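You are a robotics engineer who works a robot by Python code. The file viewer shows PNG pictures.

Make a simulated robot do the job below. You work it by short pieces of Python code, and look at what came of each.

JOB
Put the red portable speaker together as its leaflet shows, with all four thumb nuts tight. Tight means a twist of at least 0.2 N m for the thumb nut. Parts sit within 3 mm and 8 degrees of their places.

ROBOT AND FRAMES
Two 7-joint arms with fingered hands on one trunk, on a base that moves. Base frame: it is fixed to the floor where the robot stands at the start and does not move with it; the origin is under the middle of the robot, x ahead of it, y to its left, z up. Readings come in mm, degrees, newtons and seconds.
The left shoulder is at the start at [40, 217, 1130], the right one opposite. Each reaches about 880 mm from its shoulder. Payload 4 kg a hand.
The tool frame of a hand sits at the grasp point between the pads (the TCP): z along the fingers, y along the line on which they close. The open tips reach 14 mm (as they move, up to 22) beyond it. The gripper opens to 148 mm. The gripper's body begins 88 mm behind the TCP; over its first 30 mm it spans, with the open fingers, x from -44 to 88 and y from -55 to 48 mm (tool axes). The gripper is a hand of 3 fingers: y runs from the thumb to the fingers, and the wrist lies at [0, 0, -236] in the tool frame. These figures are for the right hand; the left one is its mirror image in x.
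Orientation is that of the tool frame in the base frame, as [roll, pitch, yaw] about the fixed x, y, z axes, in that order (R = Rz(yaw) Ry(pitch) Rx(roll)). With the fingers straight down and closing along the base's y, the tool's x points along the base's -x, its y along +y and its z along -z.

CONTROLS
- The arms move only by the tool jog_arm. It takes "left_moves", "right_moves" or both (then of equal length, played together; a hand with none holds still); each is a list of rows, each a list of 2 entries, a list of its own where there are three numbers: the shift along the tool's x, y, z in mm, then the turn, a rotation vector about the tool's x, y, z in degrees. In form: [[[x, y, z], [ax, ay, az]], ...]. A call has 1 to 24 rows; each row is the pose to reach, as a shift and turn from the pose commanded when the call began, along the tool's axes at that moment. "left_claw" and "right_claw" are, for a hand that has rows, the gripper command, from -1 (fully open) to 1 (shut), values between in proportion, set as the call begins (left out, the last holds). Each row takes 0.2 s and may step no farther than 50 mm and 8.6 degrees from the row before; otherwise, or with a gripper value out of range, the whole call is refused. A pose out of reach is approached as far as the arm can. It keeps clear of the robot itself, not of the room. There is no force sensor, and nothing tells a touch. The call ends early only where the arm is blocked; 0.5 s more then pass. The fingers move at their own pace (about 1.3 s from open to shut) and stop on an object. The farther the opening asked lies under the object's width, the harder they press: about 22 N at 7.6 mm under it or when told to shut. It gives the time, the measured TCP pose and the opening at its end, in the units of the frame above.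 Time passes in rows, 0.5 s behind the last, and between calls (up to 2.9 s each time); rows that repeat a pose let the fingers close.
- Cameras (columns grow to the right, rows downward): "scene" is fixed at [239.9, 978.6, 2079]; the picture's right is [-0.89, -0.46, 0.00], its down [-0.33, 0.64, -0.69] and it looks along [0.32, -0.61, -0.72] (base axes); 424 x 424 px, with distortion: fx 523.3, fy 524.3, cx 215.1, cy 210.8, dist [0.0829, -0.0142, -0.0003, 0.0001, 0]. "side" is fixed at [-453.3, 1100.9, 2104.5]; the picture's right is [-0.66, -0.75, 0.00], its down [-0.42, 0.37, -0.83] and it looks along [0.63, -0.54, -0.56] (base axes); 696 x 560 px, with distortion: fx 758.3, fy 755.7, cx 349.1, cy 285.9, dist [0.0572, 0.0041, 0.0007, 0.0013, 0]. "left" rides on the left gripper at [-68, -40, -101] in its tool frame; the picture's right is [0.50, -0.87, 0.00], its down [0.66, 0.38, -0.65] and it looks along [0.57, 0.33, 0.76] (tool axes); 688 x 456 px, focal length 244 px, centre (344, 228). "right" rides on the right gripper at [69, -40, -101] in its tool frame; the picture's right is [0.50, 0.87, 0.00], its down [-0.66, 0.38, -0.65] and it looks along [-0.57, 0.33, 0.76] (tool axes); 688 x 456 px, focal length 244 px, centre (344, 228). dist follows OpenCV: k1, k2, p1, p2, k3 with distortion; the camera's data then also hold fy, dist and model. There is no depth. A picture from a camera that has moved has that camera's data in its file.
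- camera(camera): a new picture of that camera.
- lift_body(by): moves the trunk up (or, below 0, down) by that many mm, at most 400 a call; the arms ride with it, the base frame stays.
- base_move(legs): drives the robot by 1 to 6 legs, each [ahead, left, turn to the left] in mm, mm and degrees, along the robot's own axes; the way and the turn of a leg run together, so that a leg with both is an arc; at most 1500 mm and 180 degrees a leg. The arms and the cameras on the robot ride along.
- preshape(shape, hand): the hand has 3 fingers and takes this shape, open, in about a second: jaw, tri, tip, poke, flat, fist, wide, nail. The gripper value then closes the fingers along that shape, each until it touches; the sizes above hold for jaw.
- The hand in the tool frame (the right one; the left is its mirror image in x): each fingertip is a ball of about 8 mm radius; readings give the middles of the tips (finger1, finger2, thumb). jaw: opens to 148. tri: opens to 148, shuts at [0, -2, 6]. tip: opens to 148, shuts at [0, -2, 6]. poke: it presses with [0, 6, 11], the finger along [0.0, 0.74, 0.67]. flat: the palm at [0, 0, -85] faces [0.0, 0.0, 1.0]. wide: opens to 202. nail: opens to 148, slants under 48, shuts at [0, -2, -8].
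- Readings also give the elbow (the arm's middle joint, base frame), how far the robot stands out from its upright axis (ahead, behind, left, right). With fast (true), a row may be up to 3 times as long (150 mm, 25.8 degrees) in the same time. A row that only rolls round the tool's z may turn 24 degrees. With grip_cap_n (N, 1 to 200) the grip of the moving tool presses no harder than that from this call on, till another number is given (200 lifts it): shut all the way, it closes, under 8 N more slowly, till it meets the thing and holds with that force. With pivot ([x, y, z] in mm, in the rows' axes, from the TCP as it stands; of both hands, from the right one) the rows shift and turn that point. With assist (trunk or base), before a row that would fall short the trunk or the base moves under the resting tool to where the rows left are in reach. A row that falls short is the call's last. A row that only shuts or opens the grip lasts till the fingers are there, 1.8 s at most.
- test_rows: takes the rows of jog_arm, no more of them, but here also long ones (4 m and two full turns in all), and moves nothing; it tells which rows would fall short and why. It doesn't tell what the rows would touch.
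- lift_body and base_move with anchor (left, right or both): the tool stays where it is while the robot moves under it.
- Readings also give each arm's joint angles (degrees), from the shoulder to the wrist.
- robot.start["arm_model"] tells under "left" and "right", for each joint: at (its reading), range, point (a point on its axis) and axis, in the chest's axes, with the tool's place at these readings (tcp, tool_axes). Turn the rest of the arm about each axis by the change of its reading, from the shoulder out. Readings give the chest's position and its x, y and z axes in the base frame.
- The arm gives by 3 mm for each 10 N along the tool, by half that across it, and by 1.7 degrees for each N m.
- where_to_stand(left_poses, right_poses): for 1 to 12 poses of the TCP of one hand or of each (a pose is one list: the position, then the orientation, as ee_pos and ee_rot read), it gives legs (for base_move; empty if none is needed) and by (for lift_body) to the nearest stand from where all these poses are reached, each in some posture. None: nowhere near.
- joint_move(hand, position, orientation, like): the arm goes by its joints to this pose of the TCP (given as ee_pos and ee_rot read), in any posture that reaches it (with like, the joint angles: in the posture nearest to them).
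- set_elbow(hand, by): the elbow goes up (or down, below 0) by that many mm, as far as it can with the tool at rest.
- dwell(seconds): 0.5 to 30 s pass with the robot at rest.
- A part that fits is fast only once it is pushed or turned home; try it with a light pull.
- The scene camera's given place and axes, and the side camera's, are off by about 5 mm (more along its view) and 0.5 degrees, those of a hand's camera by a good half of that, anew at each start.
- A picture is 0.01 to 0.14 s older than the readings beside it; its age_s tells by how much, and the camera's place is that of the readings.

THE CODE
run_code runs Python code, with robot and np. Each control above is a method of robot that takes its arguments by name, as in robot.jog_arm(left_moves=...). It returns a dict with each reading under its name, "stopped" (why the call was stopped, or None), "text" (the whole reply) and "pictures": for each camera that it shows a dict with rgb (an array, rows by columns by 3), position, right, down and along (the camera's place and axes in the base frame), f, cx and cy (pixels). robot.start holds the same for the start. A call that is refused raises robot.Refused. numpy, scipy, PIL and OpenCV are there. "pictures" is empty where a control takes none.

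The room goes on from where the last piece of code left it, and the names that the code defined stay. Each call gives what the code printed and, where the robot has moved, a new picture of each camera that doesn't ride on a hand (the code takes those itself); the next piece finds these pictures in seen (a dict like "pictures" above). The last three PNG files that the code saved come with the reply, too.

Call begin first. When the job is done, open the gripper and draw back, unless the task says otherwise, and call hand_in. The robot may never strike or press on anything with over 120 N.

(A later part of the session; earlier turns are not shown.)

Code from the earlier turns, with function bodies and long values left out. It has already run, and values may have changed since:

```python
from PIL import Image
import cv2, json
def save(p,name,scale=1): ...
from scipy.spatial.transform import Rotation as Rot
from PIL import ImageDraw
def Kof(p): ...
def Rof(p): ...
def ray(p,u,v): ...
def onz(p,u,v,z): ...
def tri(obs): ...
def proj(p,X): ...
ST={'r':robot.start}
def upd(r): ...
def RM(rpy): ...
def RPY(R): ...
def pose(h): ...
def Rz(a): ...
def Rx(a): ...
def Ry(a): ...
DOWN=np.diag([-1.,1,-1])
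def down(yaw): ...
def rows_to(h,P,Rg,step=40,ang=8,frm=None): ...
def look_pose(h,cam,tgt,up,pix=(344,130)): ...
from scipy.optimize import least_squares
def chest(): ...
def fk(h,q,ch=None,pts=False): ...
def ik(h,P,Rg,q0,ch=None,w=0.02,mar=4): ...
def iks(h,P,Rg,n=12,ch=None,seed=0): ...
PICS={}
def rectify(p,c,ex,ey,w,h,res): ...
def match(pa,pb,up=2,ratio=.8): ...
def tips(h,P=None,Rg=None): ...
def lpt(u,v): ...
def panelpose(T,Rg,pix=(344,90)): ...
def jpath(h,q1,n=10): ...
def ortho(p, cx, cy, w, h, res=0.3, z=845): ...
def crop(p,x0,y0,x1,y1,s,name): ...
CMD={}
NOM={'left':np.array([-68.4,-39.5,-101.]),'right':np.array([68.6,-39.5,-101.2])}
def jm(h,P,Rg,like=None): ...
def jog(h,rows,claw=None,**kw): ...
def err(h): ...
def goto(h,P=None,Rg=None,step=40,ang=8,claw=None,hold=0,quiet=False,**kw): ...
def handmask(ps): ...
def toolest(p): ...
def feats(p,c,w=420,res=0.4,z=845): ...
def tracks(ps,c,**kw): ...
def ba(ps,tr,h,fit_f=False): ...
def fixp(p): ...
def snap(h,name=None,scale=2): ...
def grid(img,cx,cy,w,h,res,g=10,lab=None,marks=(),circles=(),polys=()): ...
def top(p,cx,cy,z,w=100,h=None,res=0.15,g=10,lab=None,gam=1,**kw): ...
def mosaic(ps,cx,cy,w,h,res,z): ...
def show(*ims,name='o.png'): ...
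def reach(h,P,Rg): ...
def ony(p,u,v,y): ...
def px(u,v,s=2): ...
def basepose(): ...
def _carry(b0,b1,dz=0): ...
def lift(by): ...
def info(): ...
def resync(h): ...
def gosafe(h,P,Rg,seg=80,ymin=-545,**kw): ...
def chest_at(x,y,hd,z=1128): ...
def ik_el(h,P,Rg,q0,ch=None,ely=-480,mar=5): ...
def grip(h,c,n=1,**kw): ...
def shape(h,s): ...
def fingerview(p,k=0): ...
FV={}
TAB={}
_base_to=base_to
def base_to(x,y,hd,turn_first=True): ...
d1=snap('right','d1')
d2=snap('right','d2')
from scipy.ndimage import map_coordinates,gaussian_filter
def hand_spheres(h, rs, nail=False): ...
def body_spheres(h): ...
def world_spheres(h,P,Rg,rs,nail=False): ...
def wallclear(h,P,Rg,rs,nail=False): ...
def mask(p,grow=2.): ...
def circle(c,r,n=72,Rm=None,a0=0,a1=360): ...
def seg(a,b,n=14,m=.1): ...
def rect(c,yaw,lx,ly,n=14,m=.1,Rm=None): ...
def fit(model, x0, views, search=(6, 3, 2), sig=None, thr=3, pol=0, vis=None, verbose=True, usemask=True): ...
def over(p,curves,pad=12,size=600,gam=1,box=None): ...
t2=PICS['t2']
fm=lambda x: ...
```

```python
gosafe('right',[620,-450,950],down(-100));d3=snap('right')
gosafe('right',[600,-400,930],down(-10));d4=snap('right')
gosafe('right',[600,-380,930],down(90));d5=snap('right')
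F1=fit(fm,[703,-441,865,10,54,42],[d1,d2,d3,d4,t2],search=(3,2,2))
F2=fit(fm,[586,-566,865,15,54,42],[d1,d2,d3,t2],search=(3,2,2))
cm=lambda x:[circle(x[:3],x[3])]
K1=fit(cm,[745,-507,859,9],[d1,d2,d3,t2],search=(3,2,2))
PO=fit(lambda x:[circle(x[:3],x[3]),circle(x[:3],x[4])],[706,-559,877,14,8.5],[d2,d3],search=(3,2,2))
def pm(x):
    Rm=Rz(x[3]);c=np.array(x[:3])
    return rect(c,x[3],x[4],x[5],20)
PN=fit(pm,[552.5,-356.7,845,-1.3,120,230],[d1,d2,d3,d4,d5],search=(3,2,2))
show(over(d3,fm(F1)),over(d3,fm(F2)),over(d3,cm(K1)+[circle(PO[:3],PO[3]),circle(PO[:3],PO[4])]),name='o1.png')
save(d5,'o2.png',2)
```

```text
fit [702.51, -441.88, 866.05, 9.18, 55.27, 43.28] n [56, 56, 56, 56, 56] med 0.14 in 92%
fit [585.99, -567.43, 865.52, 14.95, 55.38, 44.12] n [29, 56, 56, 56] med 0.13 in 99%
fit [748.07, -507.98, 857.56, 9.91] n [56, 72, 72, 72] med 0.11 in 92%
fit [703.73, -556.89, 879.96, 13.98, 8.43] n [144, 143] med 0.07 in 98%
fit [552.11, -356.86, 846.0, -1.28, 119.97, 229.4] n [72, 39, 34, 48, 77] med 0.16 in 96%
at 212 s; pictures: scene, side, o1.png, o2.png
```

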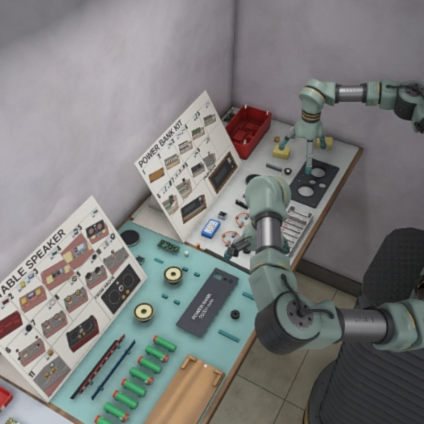

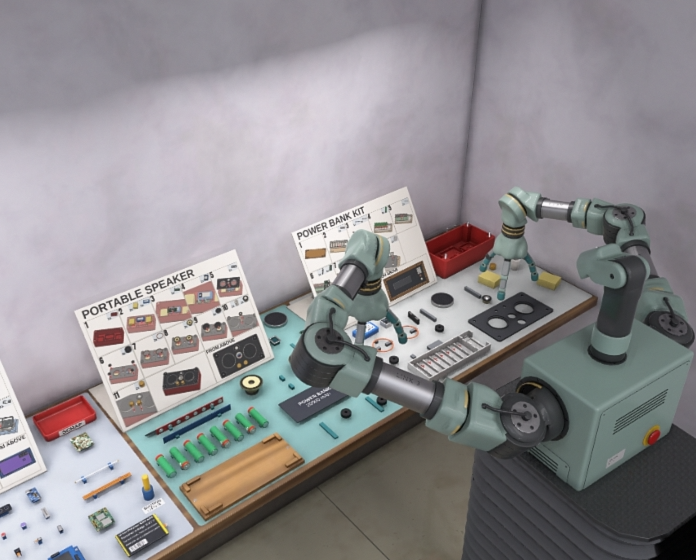

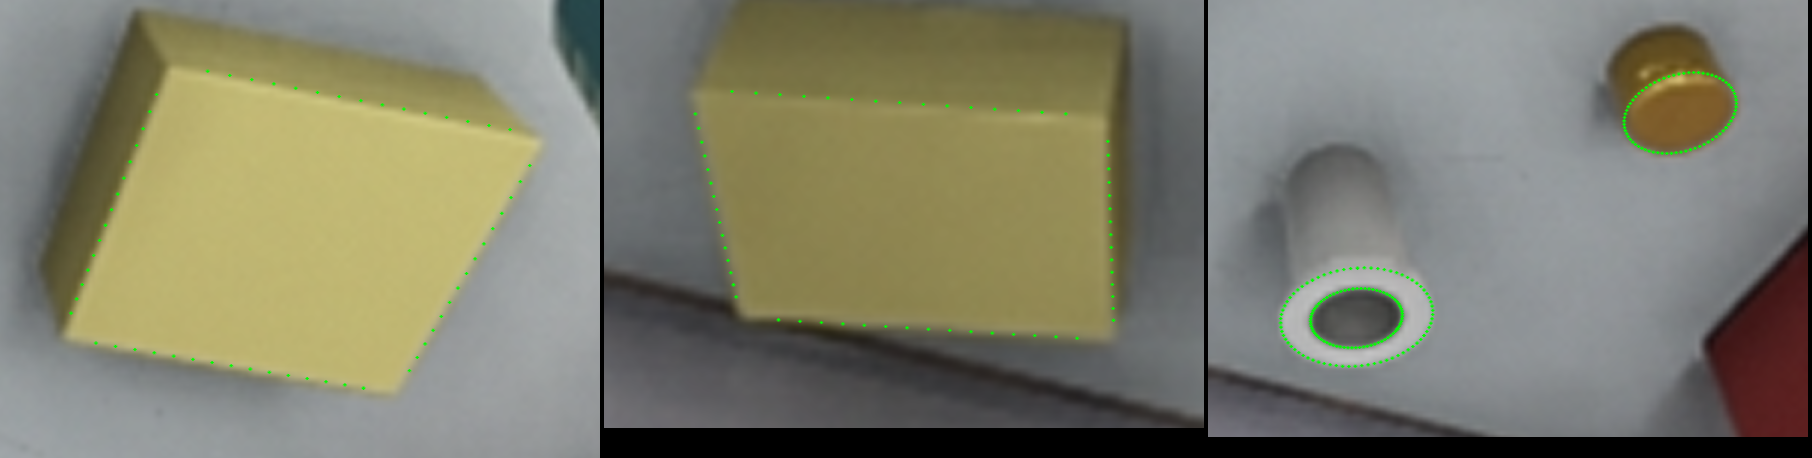

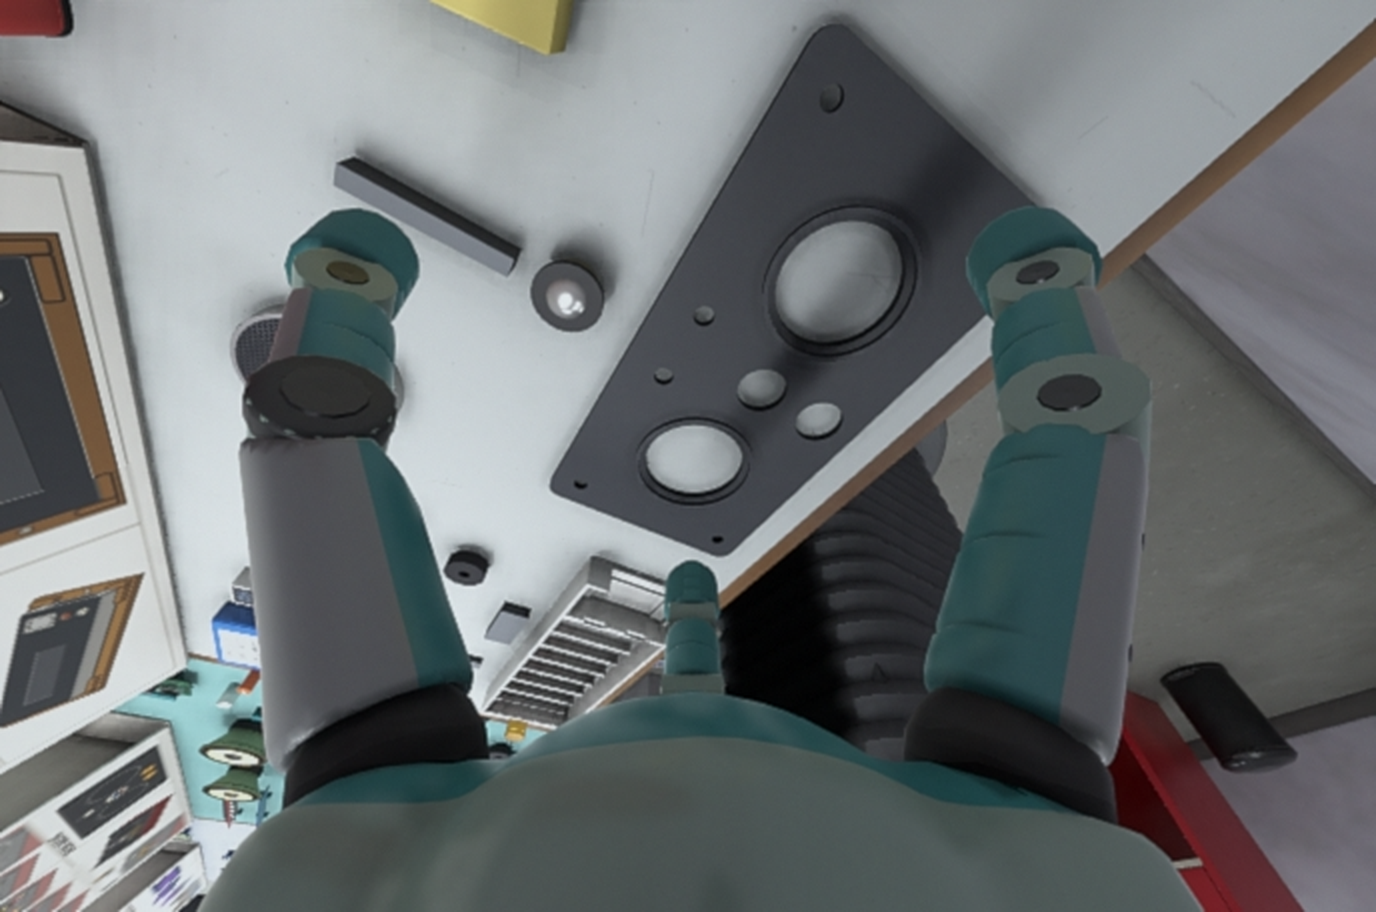

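```python
def cl(op): return float(np.clip(op_to_c(op),-1,1))
def op_to_c(op): return 1-op/74.
def rr(h): 
    t=np.array(ST['r'][h+'_fingertips']);return np.linalg.norm(t[:,:2],axis=1).round(1),t[:,2]
def clr(r): return cl(2*(r-8))
gosafe('right',[600,-400,950],down(9.2))
base_to(140,-10,-3);info()
c=np.array([F1[0],F1[1],0])+Rz(9.2)@np.array([0,-15.8,0])
gosafe('right',[c[0],c[1],910],down(9.2),claw=clr(52))
goto('right',[c[0],c[1],860],step=15,hold=1);print(rr('right'),err('right'))
e1=snap('right')
for r_ in (44,41,38,33,25,15):
    r=grip('right',clr(r_),2,grip_cap_n=10);print(r_,r['right_opening'],rr('right'),err('right')[0])
e2=snap('right')
show(over(e1,fm(F1),box=(344,228,170),size=800),over(e2,fm(F1),box=(344,228,170),size=800))
```

```text
base [143.5 -14.4  -2.9] out [662.0, 276.0, 543.0, 519.0] err [-3.4  3.2  0.5] [-3.5  3.6  1.1]
left [582.7, 219.3, 1080.7] [179.8, -0.1, -83.0] q [122.6, 49.0, -99.3, 108.3, -106.5, 121.2, 27.6] el [427.2, 448.1, 1267.5] open 147.6
right [714.9, -415.5, 950.5] [180.0, 0.0, -168.3] q [104.9, 43.5, -107.6, 66.4, -111.0, 106.2, 62.8] el [435.9, -471.5, 1194.1] open 148.0
[143.4, -14.4, -2.9] [663.0, 276.0, 543.0, 519.0] [145.4, -12.7, 1127.4]
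(array([52.2, 51.9, 52.1]), array([6.5, 5.9, 6. ])) (array([ 0.7,  0.2, -1.1]), array([-0. ,  0.1, -0. ]))
44 71.7 (array([43.8, 43.8, 43.2]), array([6.4, 6.3, 5.8])) [ 0.6  0.1 -0.8]
41 66.5 (array([40.8, 41.3, 41.2]), array([6. , 5.1, 5.6])) [ 0.6  0.1 -0.8]
38 61.2 (array([39.9, 41.3, 38.3]), array([6.3, 5.1, 6.7])) [ 1.3 -0.3  0.3]
33 53.7 (array([35.4, 36.8, 26.6]), array([5.3, 5.4, 3.3])) [ 1.3 -0.2  0. ]
25 52.5 (array([35.4, 35.9, 26.4]), array([5.3, 5.3, 3.5])) [ 1.3 -0.2  0. ]
15 52.5 (array([35.4, 36.2, 27.7]), array([5.3, 4.1, 2.7])) [ 1.3 -0.2  0. ]
at 237 s; pictures: scene, side, o.png
```

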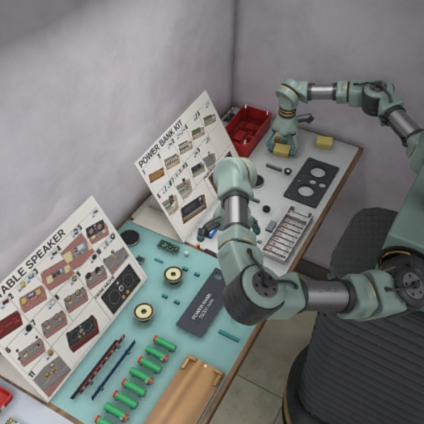

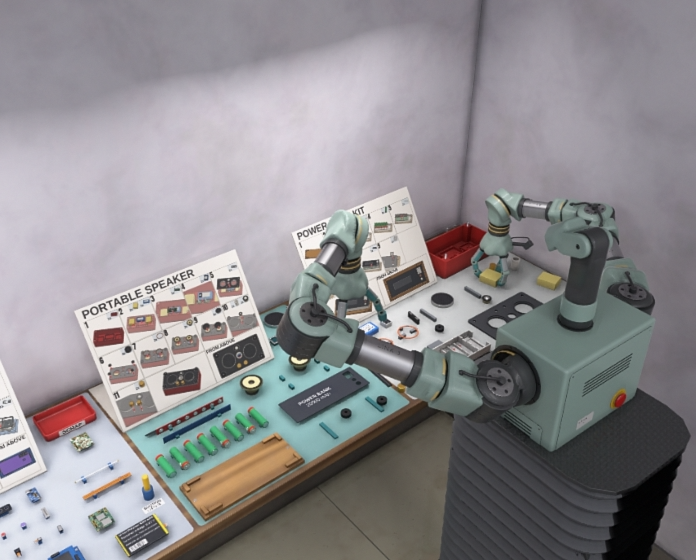

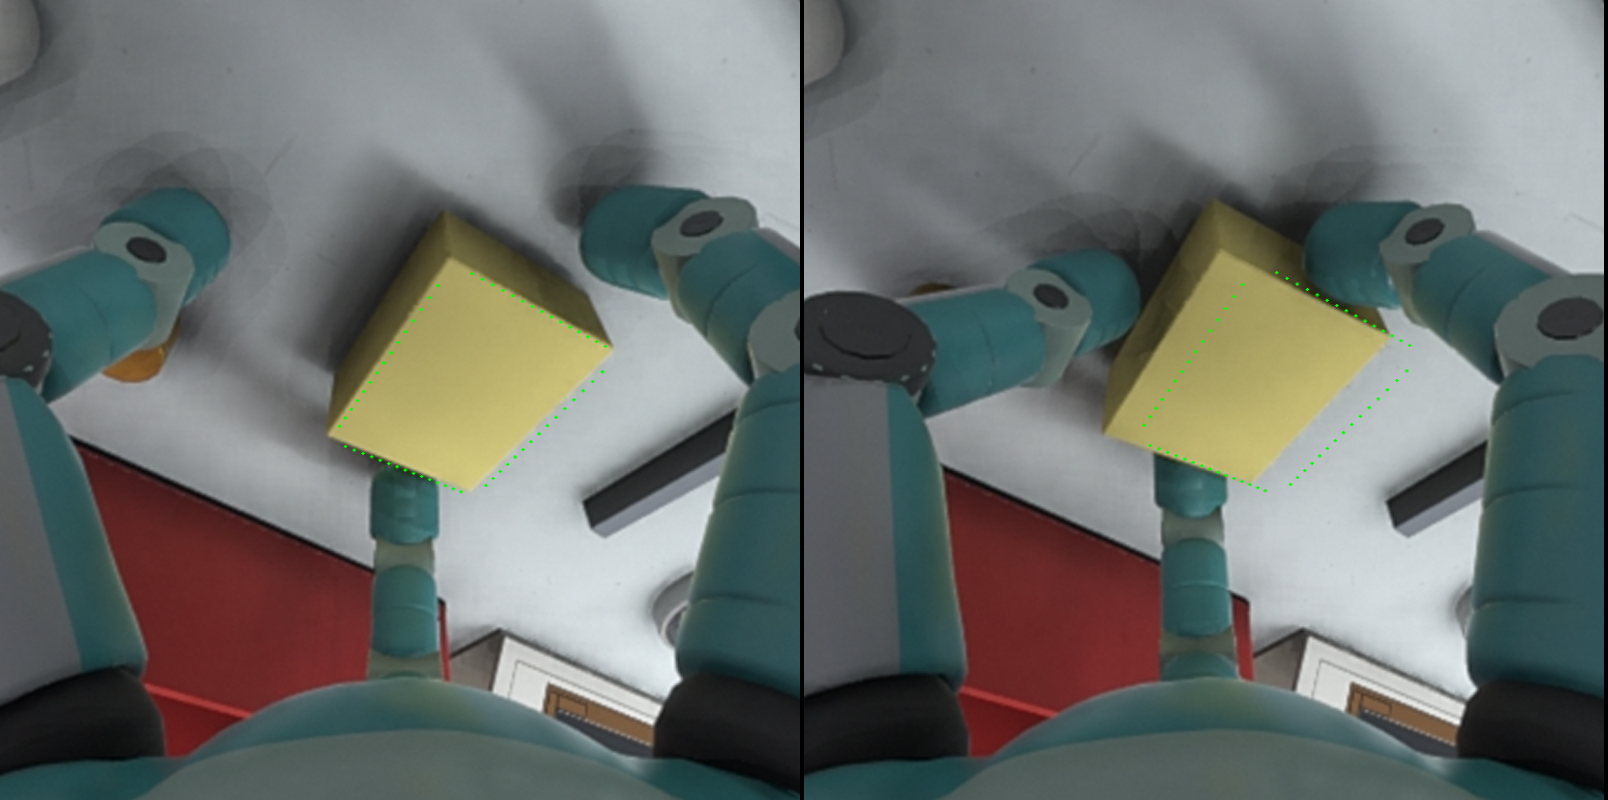

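```python
print(ST['r']['right_fingertips'])
def intool(p,x):
    P,Rt=p['T'];return Rt.T@(np.array(x[:3])-P)
sg=[9,9,.01,9,.01,.01]
fa=fit(fm,[*F1[:2],866,F1[3],55.3,43.5],[e1],sig=sg);print(intool(e1,fa))
fb=fit(fm,[F1[0]+1,F1[1]-7,866,F1[3],55.3,43.5],[e2],sig=sg);print(intool(e2,fb))
r=grip('right',1,4,grip_cap_n=10);print(r['right_opening'],r['right_fingertips'])
r=grip('right',1,4,grip_cap_n=200);print(r['right_opening'],r['right_fingertips'])
e3=snap('right');fb=fit(fm,fb,[e3],sig=sg);print(intool(e3,fb))
r=grip('right',clr(52),2);print(r['right_opening'],r['right_fingertips'])
e4=snap('right');fb=fit(fm,fb,[e4],sig=sg);print(intool(e4,fb))
show(over(e3,fm(fb),box=(344,228,170),size=800),over(e4,fm(fb),box=(344,228,170),size=800))
```

```text
[[32.7, 13.5, 5.3], [-33.7, 13.3, 4.1], [0.0, -27.7, 2.7]]
fit [702.07, -443.29, 866.0, 9.04, 55.3, 43.5] n [50] med 0.18 in 72%
[ 1.5 14.6 -6.6]
fit [704.8, -449.19, 866.0, 9.68, 55.3, 43.5] n [39] med 0.24 in 67%
[-0.1  8.4 -6.2]
52.3 [[32.7, 13.5, 5.3], [-33.7, 13.3, 4.1], [-1.0, -26.3, 3.3]]
51.1 [[33.5, 10.5, 4.5], [-32.3, 10.5, 5.0], [0.2, -22.0, 1.1]]
fit [705.31, -449.73, 866.0, 10.12, 55.3, 43.5] n [27] med 0.16 in 78%
[-0.6  7.8 -6.3]
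87.6 [[44.9, 25.3, 6.6], [-45.1, 25.1, 6.4], [0.4, -51.7, 5.6]]
fit [704.16, -451.14, 866.0, 9.76, 55.3, 43.5] n [50] med 0.26 in 74%
[ 0.8  6.6 -6.3]
at 248 s; pictures: scene, side, o.png
```

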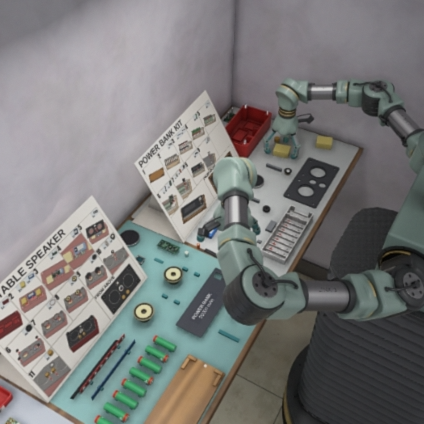

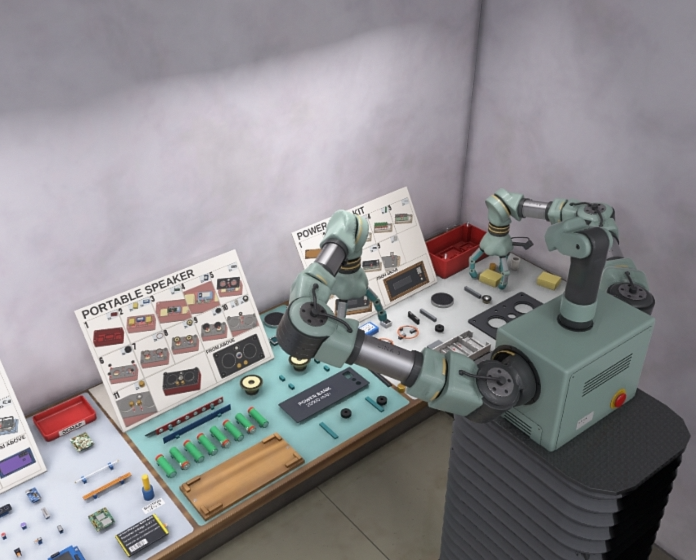

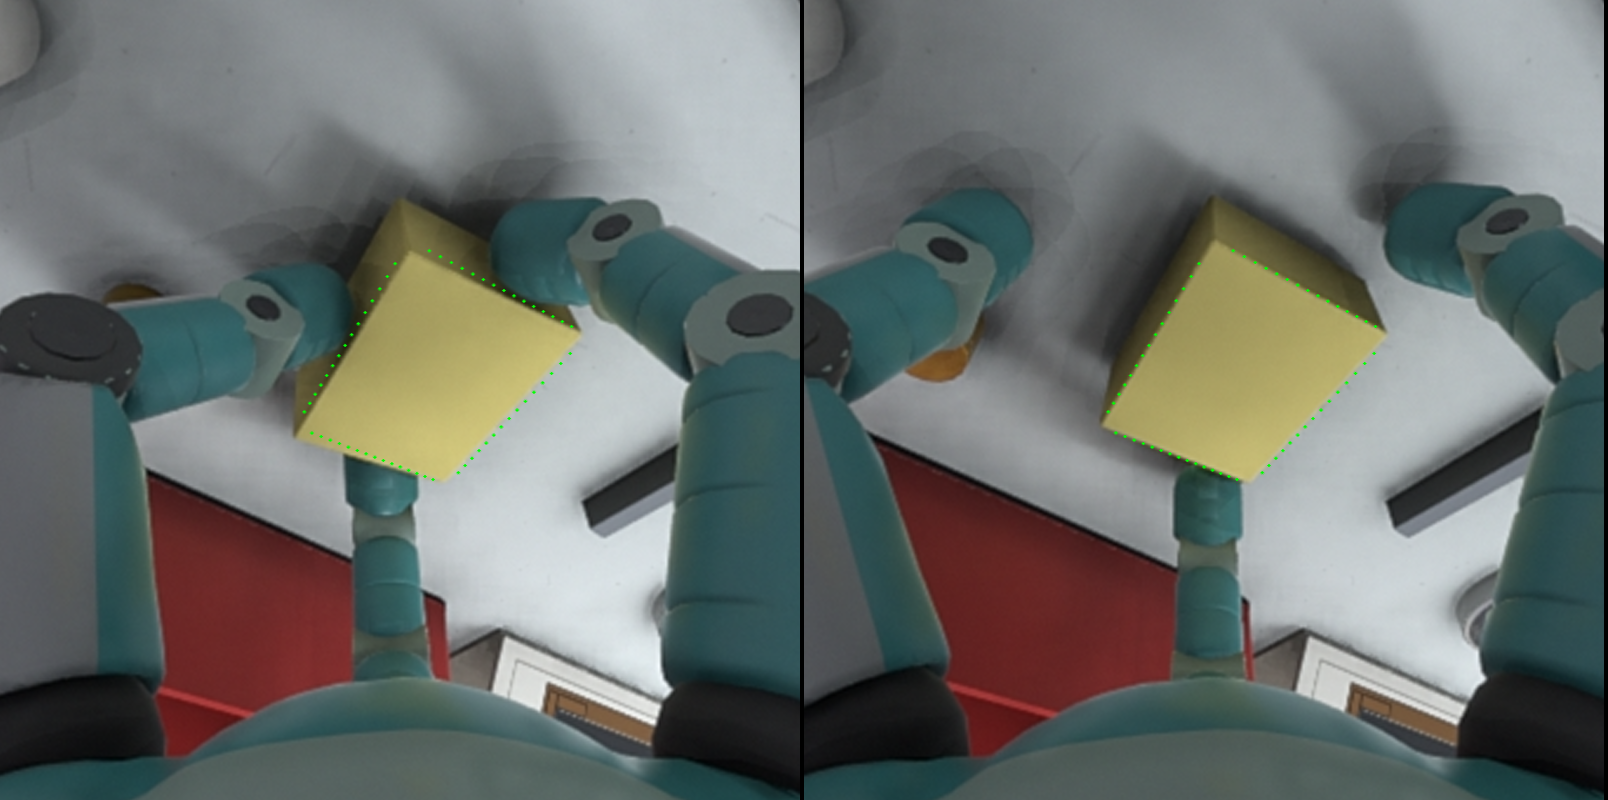

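```python
F1=fb.copy()
goto('right',CMD['right'][0]+[0,0,70],step=20)
Rg=Rx(-10)@down(285-360);print(Rg[:,2])
for r_ in (44,35): print(wallclear('right',[586,-566,862],Rg,r_))
Rg=Rx(10)@down(285-360);print(Rg[:,2])
for r_ in (44,35): print(wallclear('right',[586,-566,862],Rg,r_))
gosafe('right',[700,-430,930],down(-40),claw=clr(44))
base_to(90,10,-8);info()
```

```text
[ 0.  -0.2 -1. ]
{'right': np.float64(12.1), 'back': np.float64(351.0), 'table': np.float64(-0.3)}
{'right': np.float64(14.7), 'back': np.float64(351.0), 'table': np.float64(1.2)}
[ 0.   0.2 -1. ]
{'right': np.float64(-45.0), 'back': np.float64(351.0), 'table': np.float64(1.7)}
{'right': np.float64(-45.0), 'back': np.float64(351.0), 'table': np.float64(2.8)}
base [83.7 12.9 -7.6] out [657.0, 276.0, 543.0, 536.0] err [10. -6. -2.] [ 3.9 -6.6 -1.6]
left [550.5, 203.3, 1078.8] [179.7, -0.2, -87.9] q [122.3, 48.7, -99.5, 107.6, -106.7, 120.9, 27.2] el [414.1, 443.6, 1264.1] open 147.6
right [606.9, -453.5, 928.8] [180.0, -0.1, 135.1] q [100.4, 47.7, -101.9, 70.5, -116.1, 107.0, 115.0] el [325.0, -489.7, 1170.4] open 72.0
[83.7, 12.9, -7.6] [655.0, 276.0, 542.0, 537.0] [91.0, 11.6, 1127.6]
at 255 s; pictures: scene, side
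```

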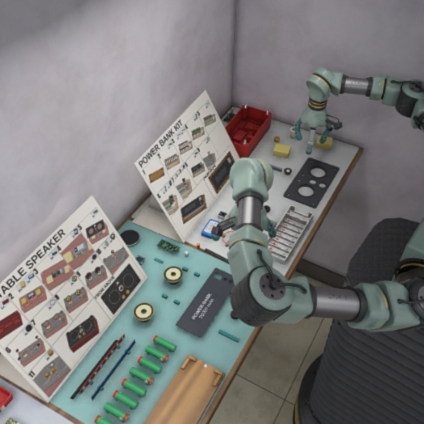

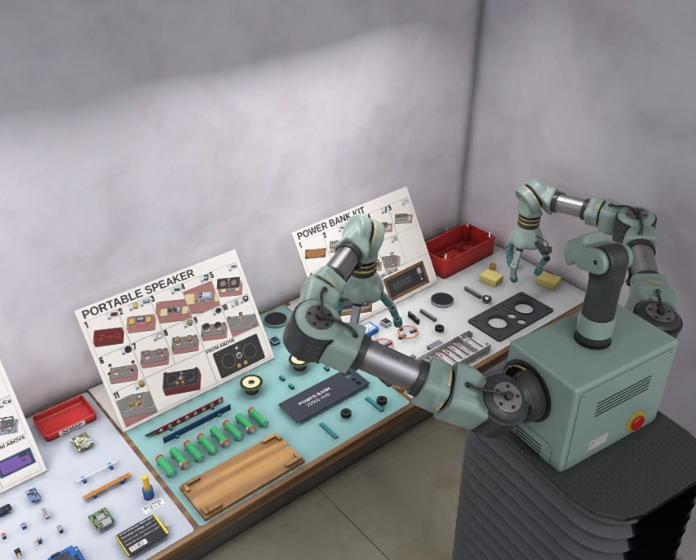

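```python
Rg=Rx(-11)@down(-75)
ok=gosafe('right',[586,-550,915],Rg,seg=50);info()
p=snap('right');F2=fit(fm,[*F2[:2],866,F2[3],55.3,43.5],[p],sig=sg)
show(over(p,fm(F2),box=(344,200,300,200),size=1200))
```

```text
left [550.2, 203.0, 1079.0] [179.7, -0.2, -87.9] q [122.3, 48.7, -99.5, 107.6, -106.7, 120.9, 27.2] el [414.1, 443.6, 1264.1] open 147.6
right [585.6, -552.0, 914.1] [-177.2, 10.5, 105.4] q [99.5, 52.4, -103.7, 68.0, -126.9, 106.1, 138.7] el [301.8, -507.6, 1161.5] open 72.0
[83.7, 12.9, -7.6] [637.0, 276.0, 541.0, 559.0] [90.7, 11.2, 1127.6]
fit [584.14, -566.23, 866.0, 15.1, 55.3, 43.5] n [56] med 0.10 in 100%
at 257 s; pictures: scene, side, o.png
```

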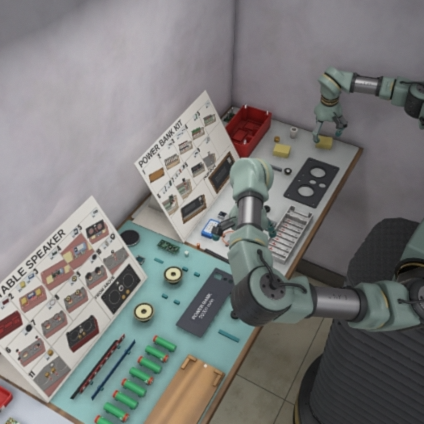

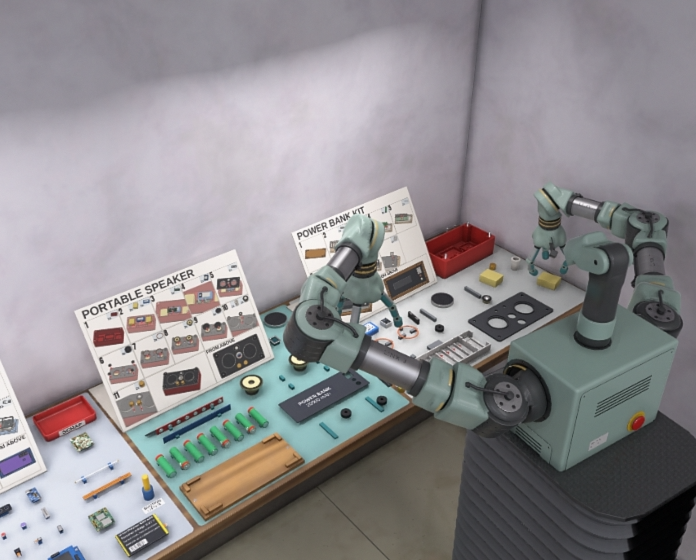

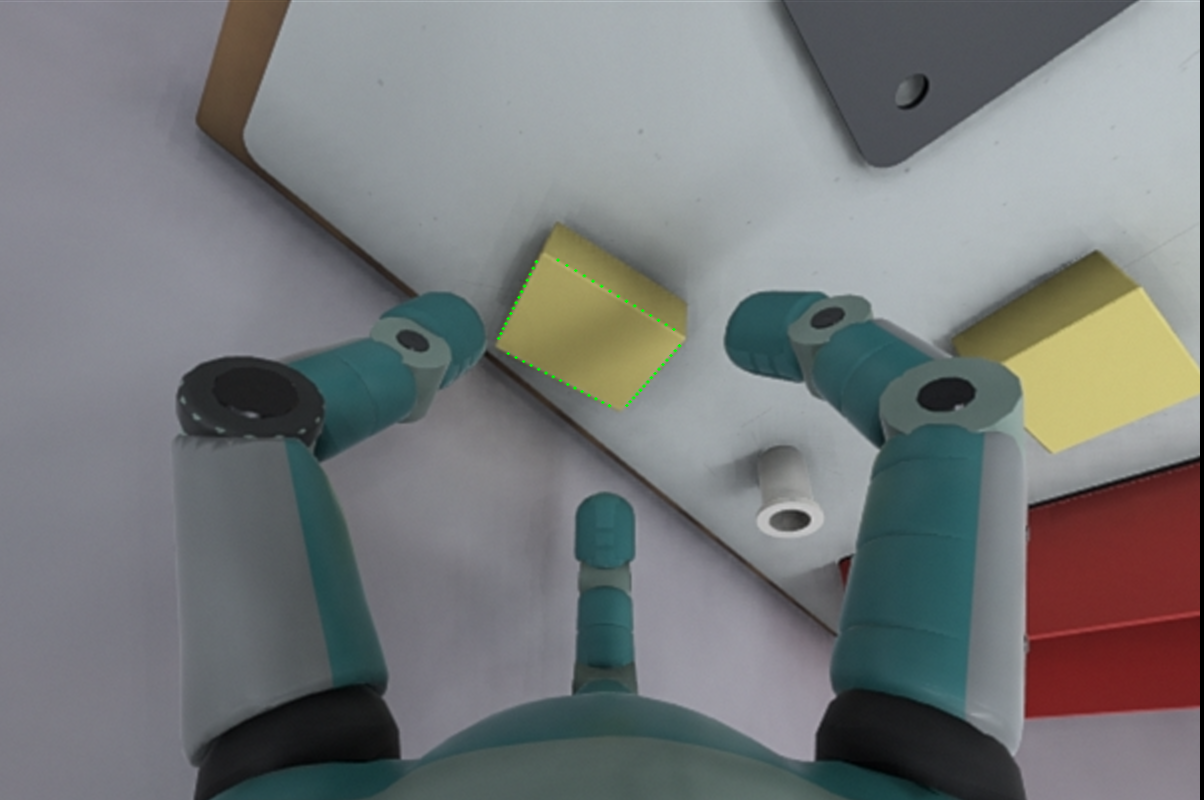

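```python
c=np.array([F2[0],F2[1],857.5])+Rz(F2[3])@[-1.5,0,0];P=c-6*Rg[:,2]
print(wallclear('right',P,Rg,44),tips('right',P,Rg))
goto('right',P+[0,0,28],Rg,step=15);goto('right',P,Rg,step=10)
r=grip('right',1,6,grip_cap_n=8);print(r['right_opening'],r['right_fingertips'],err('right'))
goto('right',P+[0,8,30],step=10);p=snap('right');print(ST['r']['right_opening'],ST['r']['right_elbow'])
Pg=P.copy()
show(over(p,fm([F2[0],F2[1]+8,896,*F2[3:]]),box=(344,200,200,150),size=900))
```

```text
{'right': np.float64(13.6), 'back': np.float64(354.3), 'table': np.float64(0.4)} [[ 594.2 -524.3  850.7]
 [ 613.3 -595.4  864.8]
 [ 539.8 -578.3  858.9]]
47.6 [[29.0, 15.5, 5.2], [-26.9, 14.7, 4.8], [-0.3, -27.8, 5.1]] (array([ 0.3,  0.2, -2.1]), array([ 0. , -0.1,  0.2]))
46.7 [298.6, -512.0, 1149.1]
at 263 s; pictures: scene, side, o.png
```

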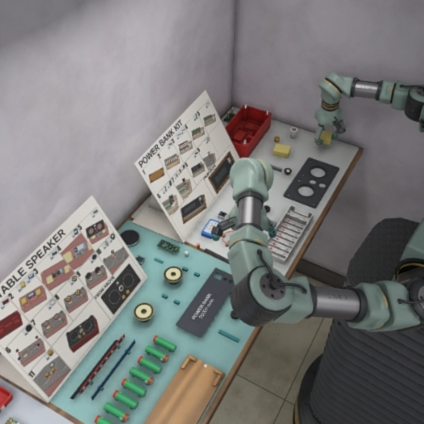

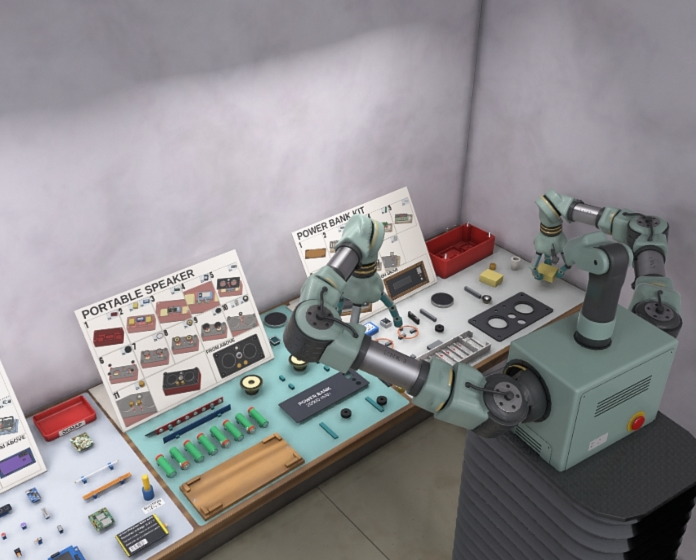

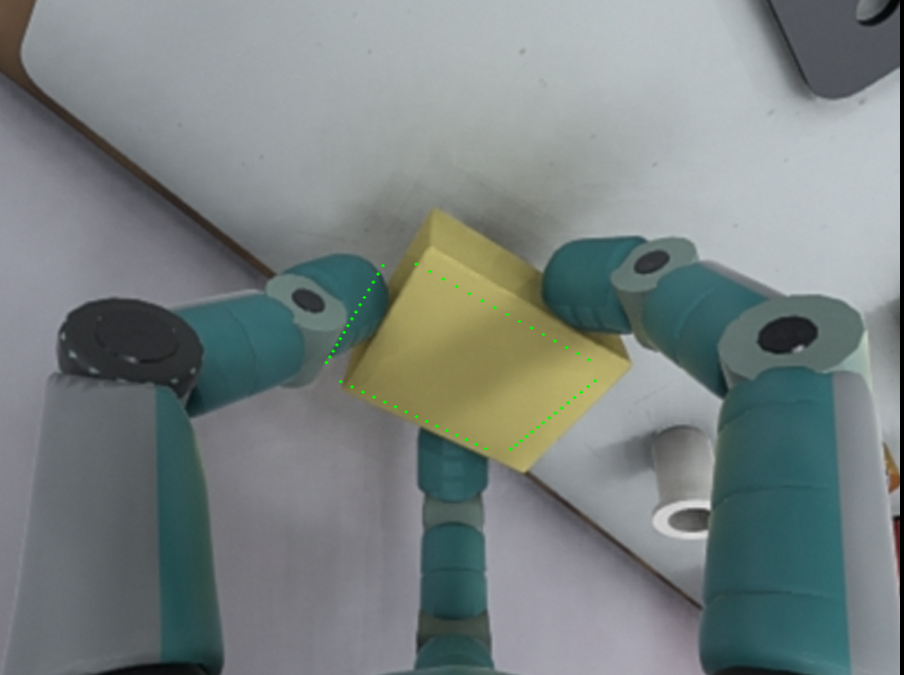

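```python
def box_edges(L,W,H,cam=None,n=10,m=.12):
    # box with top centre at origin; only edges with a face toward cam (object frame)
    K=lambda a,b,c:np.array([a*L/2,b*W/2,-H if c<0 else 0.]);out=[]
    vx=lambda a:cam[0]*a>L/2+3;vy=lambda b:cam[1]*b>W/2+3
    cs=[(1,1),(-1,1),(-1,-1),(1,-1)]
    for i in range(4):
        a,b=cs[i],cs[(i+1)%4];out.append(seg(K(*a,1),K(*b,1),n,m))
        if (vy(a[1]) if a[1]==b[1] else vx(a[0])): out.append(seg(K(*a,-1),K(*b,-1),n,m))
        if vx(a[0]) or vy(a[1]): out.append(seg(K(*a,1),K(*a,-1),max(3,int(n*H/L)),.2))
    return out
def place_model(curves,R0):
    return lambda x:[c@(Rot.from_rotvec(np.radians(x[3:6])).as_matrix()@R0).T+x[:3] for c in curves]
def fit6(curves,P0,R0,views,sig=(9,9,9,9,9,9),**kw):
    x=fit(place_model(curves,R0),[*P0,0,0,0],views,sig=sig,**kw)
    return x[:3],Rot.from_rotvec(np.radians(x[3:6])).as_matrix()@R0
def xf(curves,P,Rm): return [c@Rm.T+P for c in curves]
def pnp(p,obj,uv):
    ok,rv,tv=cv2.solvePnP(np.array(obj,float),np.array(uv,float),Kof(p),None,flags=cv2.SOLVEPNP_SQPNP)
    return p['position']+Rof(p)@tv[:,0],Rof(p)@cv2.Rodrigues(rv)[0]
ov=lambda u,v:(344-200+u/2.25,200-150+v/2.25)
Po,Ro=pnp(p,[(-28,22,0),(28,22,0),(28,-22,0),(-28,-22,0),(-28,22,-24)],[ov(433,247),ov(630,366),ov(524,471),ov(343,387),ov(436,210)])
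E=box_edges(55.3,43.5,24,Ro.T@(p['position']-Po))
Po,Ro=fit6(E,Po,Ro,[p],search=(4,2,2));print(Po,RPY(Ro));P,Rt=p['T'];rel=(Rt.T@(Po-P),Rt.T@Ro);print(rel[0],RPY(DOWN@rel[1]))
show(over(p,xf(E,Po,Ro),box=(344,200,200,150),size=900))
```

```text
fit [589.48, -554.03, 896.24, -0.49, 0.68, 0.39] n [43] med 0.19 in 100%
[ 589.5 -554.   896.2] [-12.8   0.9  14.3]
[ 1.6  7.4 -3.6] [-2.2 -1.8 89. ]
at 263 s; pictures: o.png
```

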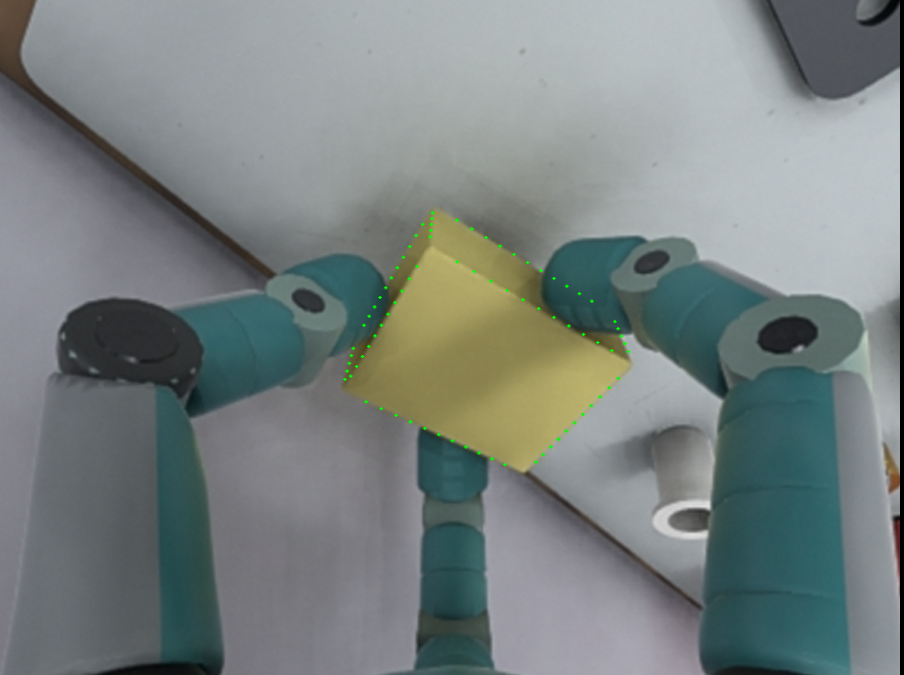

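```python
def tool_for(Po,Ro,rel):
    Rt=Ro@rel[1].T;return np.array(Po,float)-Rt@rel[0],Rt
gosafe('right',[600,-450,930],down(-40))
P,Rg=tool_for([650,-232,866.3],Rz(180),rel);print(P,RPY(Rg))
gosafe('right',P+[0,0,50],Rg);goto('right',P+[0,0,6],step=15);goto('right',P,step=3,hold=1)
grip('right',clr(41),2);goto('right',P+[0,0,60],step=15)
p=snap('right');F2=fit(fm,[650,-232,866,0,55.3,43.5],[p],sig=sg)
o1=over(p,fm(F2),box=(344,200,200,150),size=800)
gosafe('right',[660,-400,935],down(0),claw=clr(28))
base_to(150,-20,-3);info()
Rg=Rx(-6)@down(-60);print(wallclear('right',[704,-557,880],Rg,28))
gosafe('right',[704,-545,925],Rg,seg=60);p=snap('right');info()
pom=lambda x:[circle(x[:3],13.98),circle(x[:3],8.43)]
PO=fit(pom,PO[:3],[p],sig=[9,9,.3])
show(o1,over(p,pom(PO),box=(344,200,200,150),size=800))
```

```text
[ 657.5 -230.4  862.9] [-178.2   -2.2  -89. ]
fit [648.52, -231.92, 866.0, -0.39, 55.3, 43.5] n [53] med 0.22 in 100%
base [153.6 -20.8  -2.7] out [684.0, 276.0, 542.0, 474.0] err [-2.4  0.1  0.6] [-4.3 -1.6  2. ]
left [599.4, 208.2, 1079.0] [179.5, -0.1, -83.2] q [122.5, 48.9, -99.6, 107.5, -106.6, 121.2, 26.8] el [441.1, 438.7, 1268.3] open 147.6
right [760.3, -384.6, 936.1] [-180.0, -0.2, -175.2] q [101.0, 35.2, -105.2, 57.5, -111.4, 106.0, 69.5] el [480.9, -439.2, 1178.2] open 38.8
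[153.6, -20.8, -2.7] [685.0, 276.0, 543.0, 474.0] [157.4, -20.3, 1128.2]
{'right': np.float64(25.8), 'back': np.float64(233.0), 'table': np.float64(22.1)}
left [601.3, 208.3, 1078.3] [179.5, -0.1, -83.2] q [122.5, 48.9, -99.7, 107.4, -106.6, 121.2, 26.8] el [441.1, 438.7, 1268.3] open 147.6
right [704.2, -544.3, 924.1] [-177.0, 5.2, 120.3] q [100.5, 50.5, -104.3, 59.8, -121.4, 107.2, 121.2] el [419.2, -512.4, 1166.3] open 38.8
[153.6, -20.8, -2.7] [642.0, 276.0, 542.0, 552.0] [158.5, -20.2, 1129.1]
fit [703.13, -557.65, 879.97] n [130] med 0.31 in 96%
at 289 s; pictures: scene, side, o.png
```

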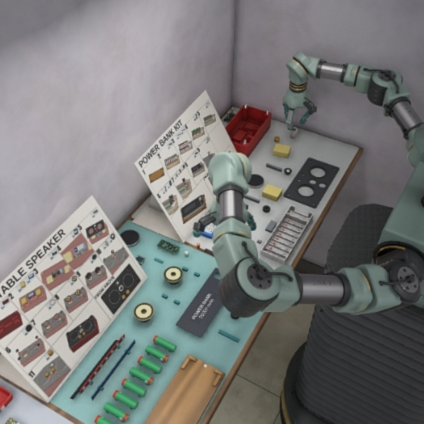

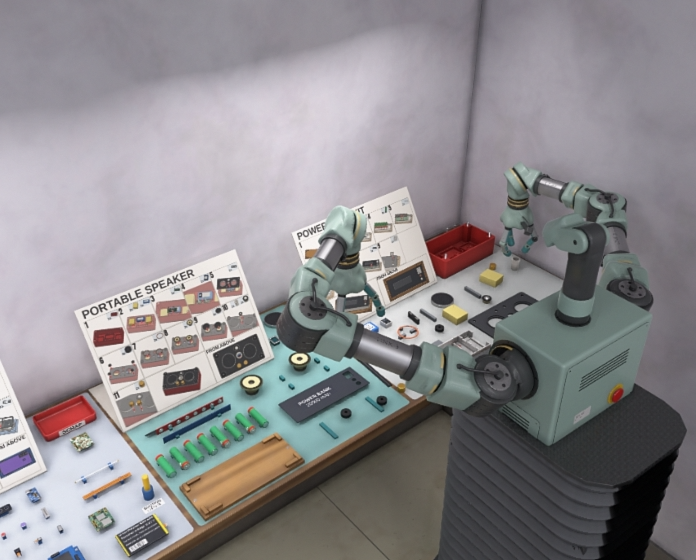

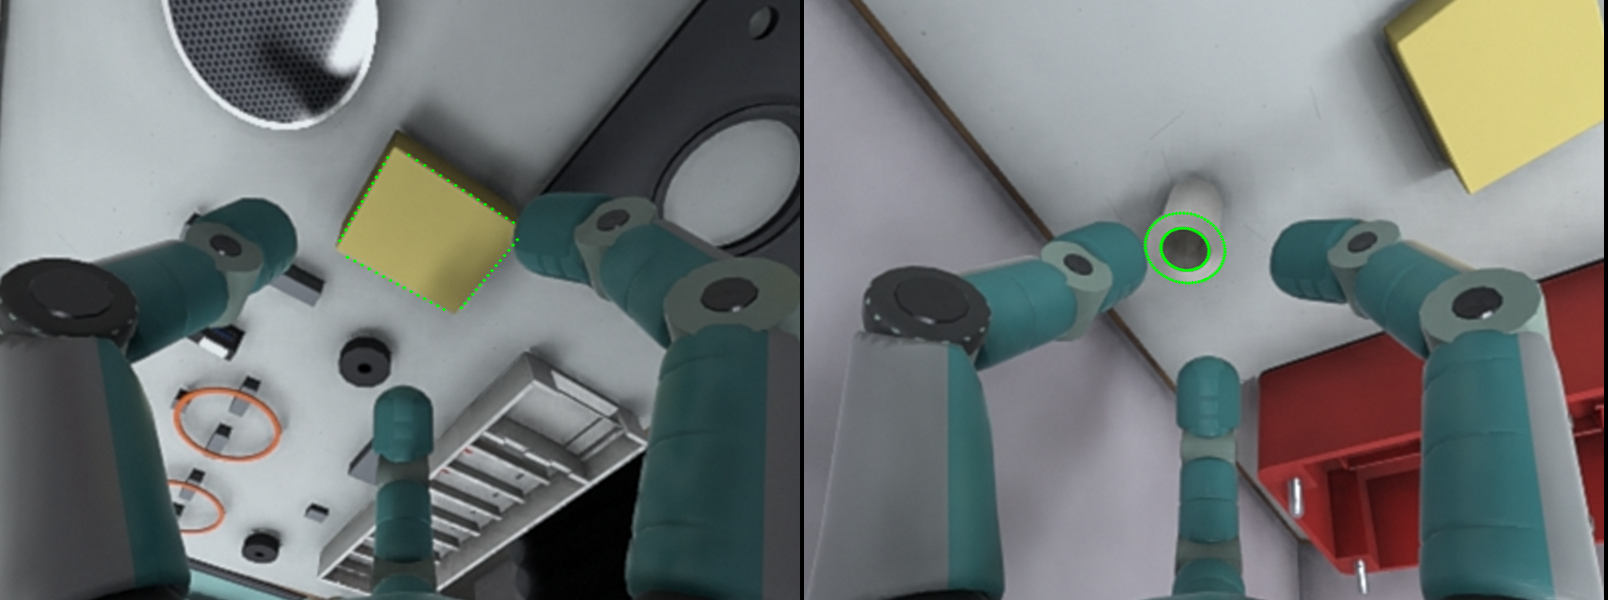

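```python
Rg=Rx(-4)@down(-60);c=np.array([PO[0],PO[1],865.]);P=c-6*Rg[:,2];print(wallclear('right',P,Rg,28))
goto('right',P+[0,0,35],Rg,step=15);goto('right',P,Rg,step=10)
r=grip('right',1,6,grip_cap_n=8);print(r['right_opening'],r['right_fingertips'],err('right'))
goto('right',P+[0,6,45],step=10);p=snap('right');print(ST['r']['right_opening'])
E=[circle([0,0,0],13.98),circle([0,0,0],8.43),circle([0,0,-38],10.5,24,a0=70,a1=230)]
Po,Ro=fit6(E,[PO[0],PO[1]+6,925],np.eye(3),[p],sig=(9,9,3,5,5,.01));print(Po,RPY(Ro))
show(over(p,xf(E,Po,Ro),box=(344,200,120,100),size=900))
```

```text
{'right': np.float64(21.2), 'back': np.float64(233.9), 'table': np.float64(14.0)}
18.3 [[14.2, 7.8, 5.1], [-15.4, 9.0, 6.1], [-0.2, -16.5, 6.2]] (array([-0.4,  0.5,  0.8]), array([-0. , -0. ,  0.1]))
18.3
fit [704.5, -551.76, 923.31, -1.69, -1.41, 0.0] n [81] med 0.18 in 94%
[ 704.5 -551.8  923.3] [-1.7 -1.4  0. ]
at 295 s; pictures: scene, side, o.png
```

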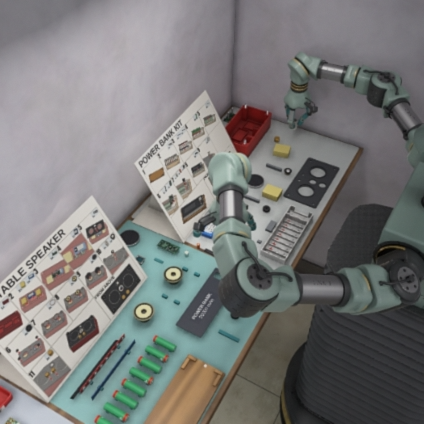

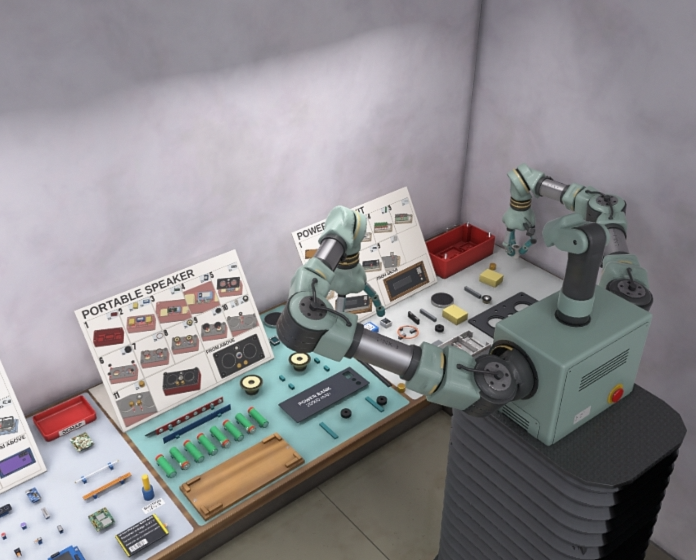

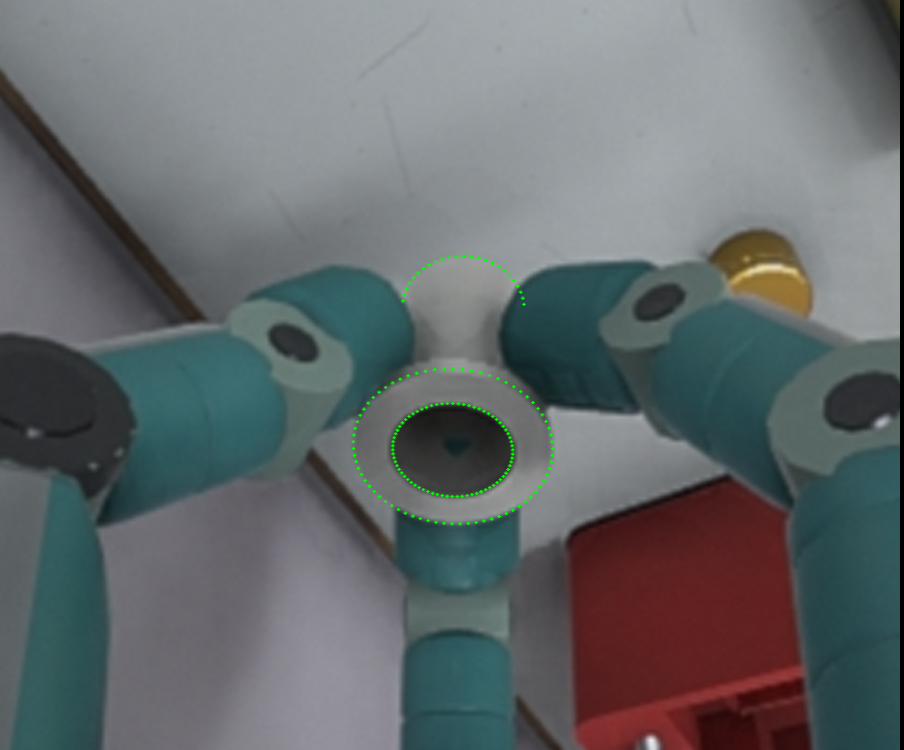

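```python
def relof(p,Po,Ro):
    P,Rt=p['T'];return Rt.T@(Po-P),Rt.T@Ro
rel=relof(p,Po,Ro)
P,Rg=tool_for([668,-308,880.2],Rz(60),rel);print(P,RPY(Rg))
gosafe('right',[700,-480,935],down(-40));gosafe('right',[P[0],P[1],935],Rg)
goto('right',P+[0,0,6],step=15);goto('right',P,step=2,hold=1)
grip('right',clr(20),2);grip('right',clr(28),2);goto('right',P+[0,0,60],step=12)
p=snap('right');PO=fit(pom,[668,-308,880],[p],sig=[9,9,.3])
show(over(p,pom(PO),box=(344,200,200,150),size=800));info()
```

```text
[ 666.8 -308.4  872.7] [-177.6    1.4 -179.7]
fit [667.78, -309.78, 879.98] n [144] med 0.24 in 100%
left [599.7, 207.8, 1079.6] [179.5, -0.1, -83.2] q [122.5, 48.8, -99.7, 107.4, -106.6, 121.2, 26.8] el [441.1, 438.7, 1268.3] open 147.6
right [666.7, -307.2, 932.6] [-177.7, 1.4, -180.0] q [101.5, 43.8, -99.9, 95.7, -118.6, 106.6, 104.3] el [449.0, -483.2, 1180.2] open 39.4
[153.6, -20.8, -2.7] [589.0, 276.0, 543.0, 520.0] [158.5, -21.1, 1128.8]
at 306 s; pictures: scene, side, o.png
```

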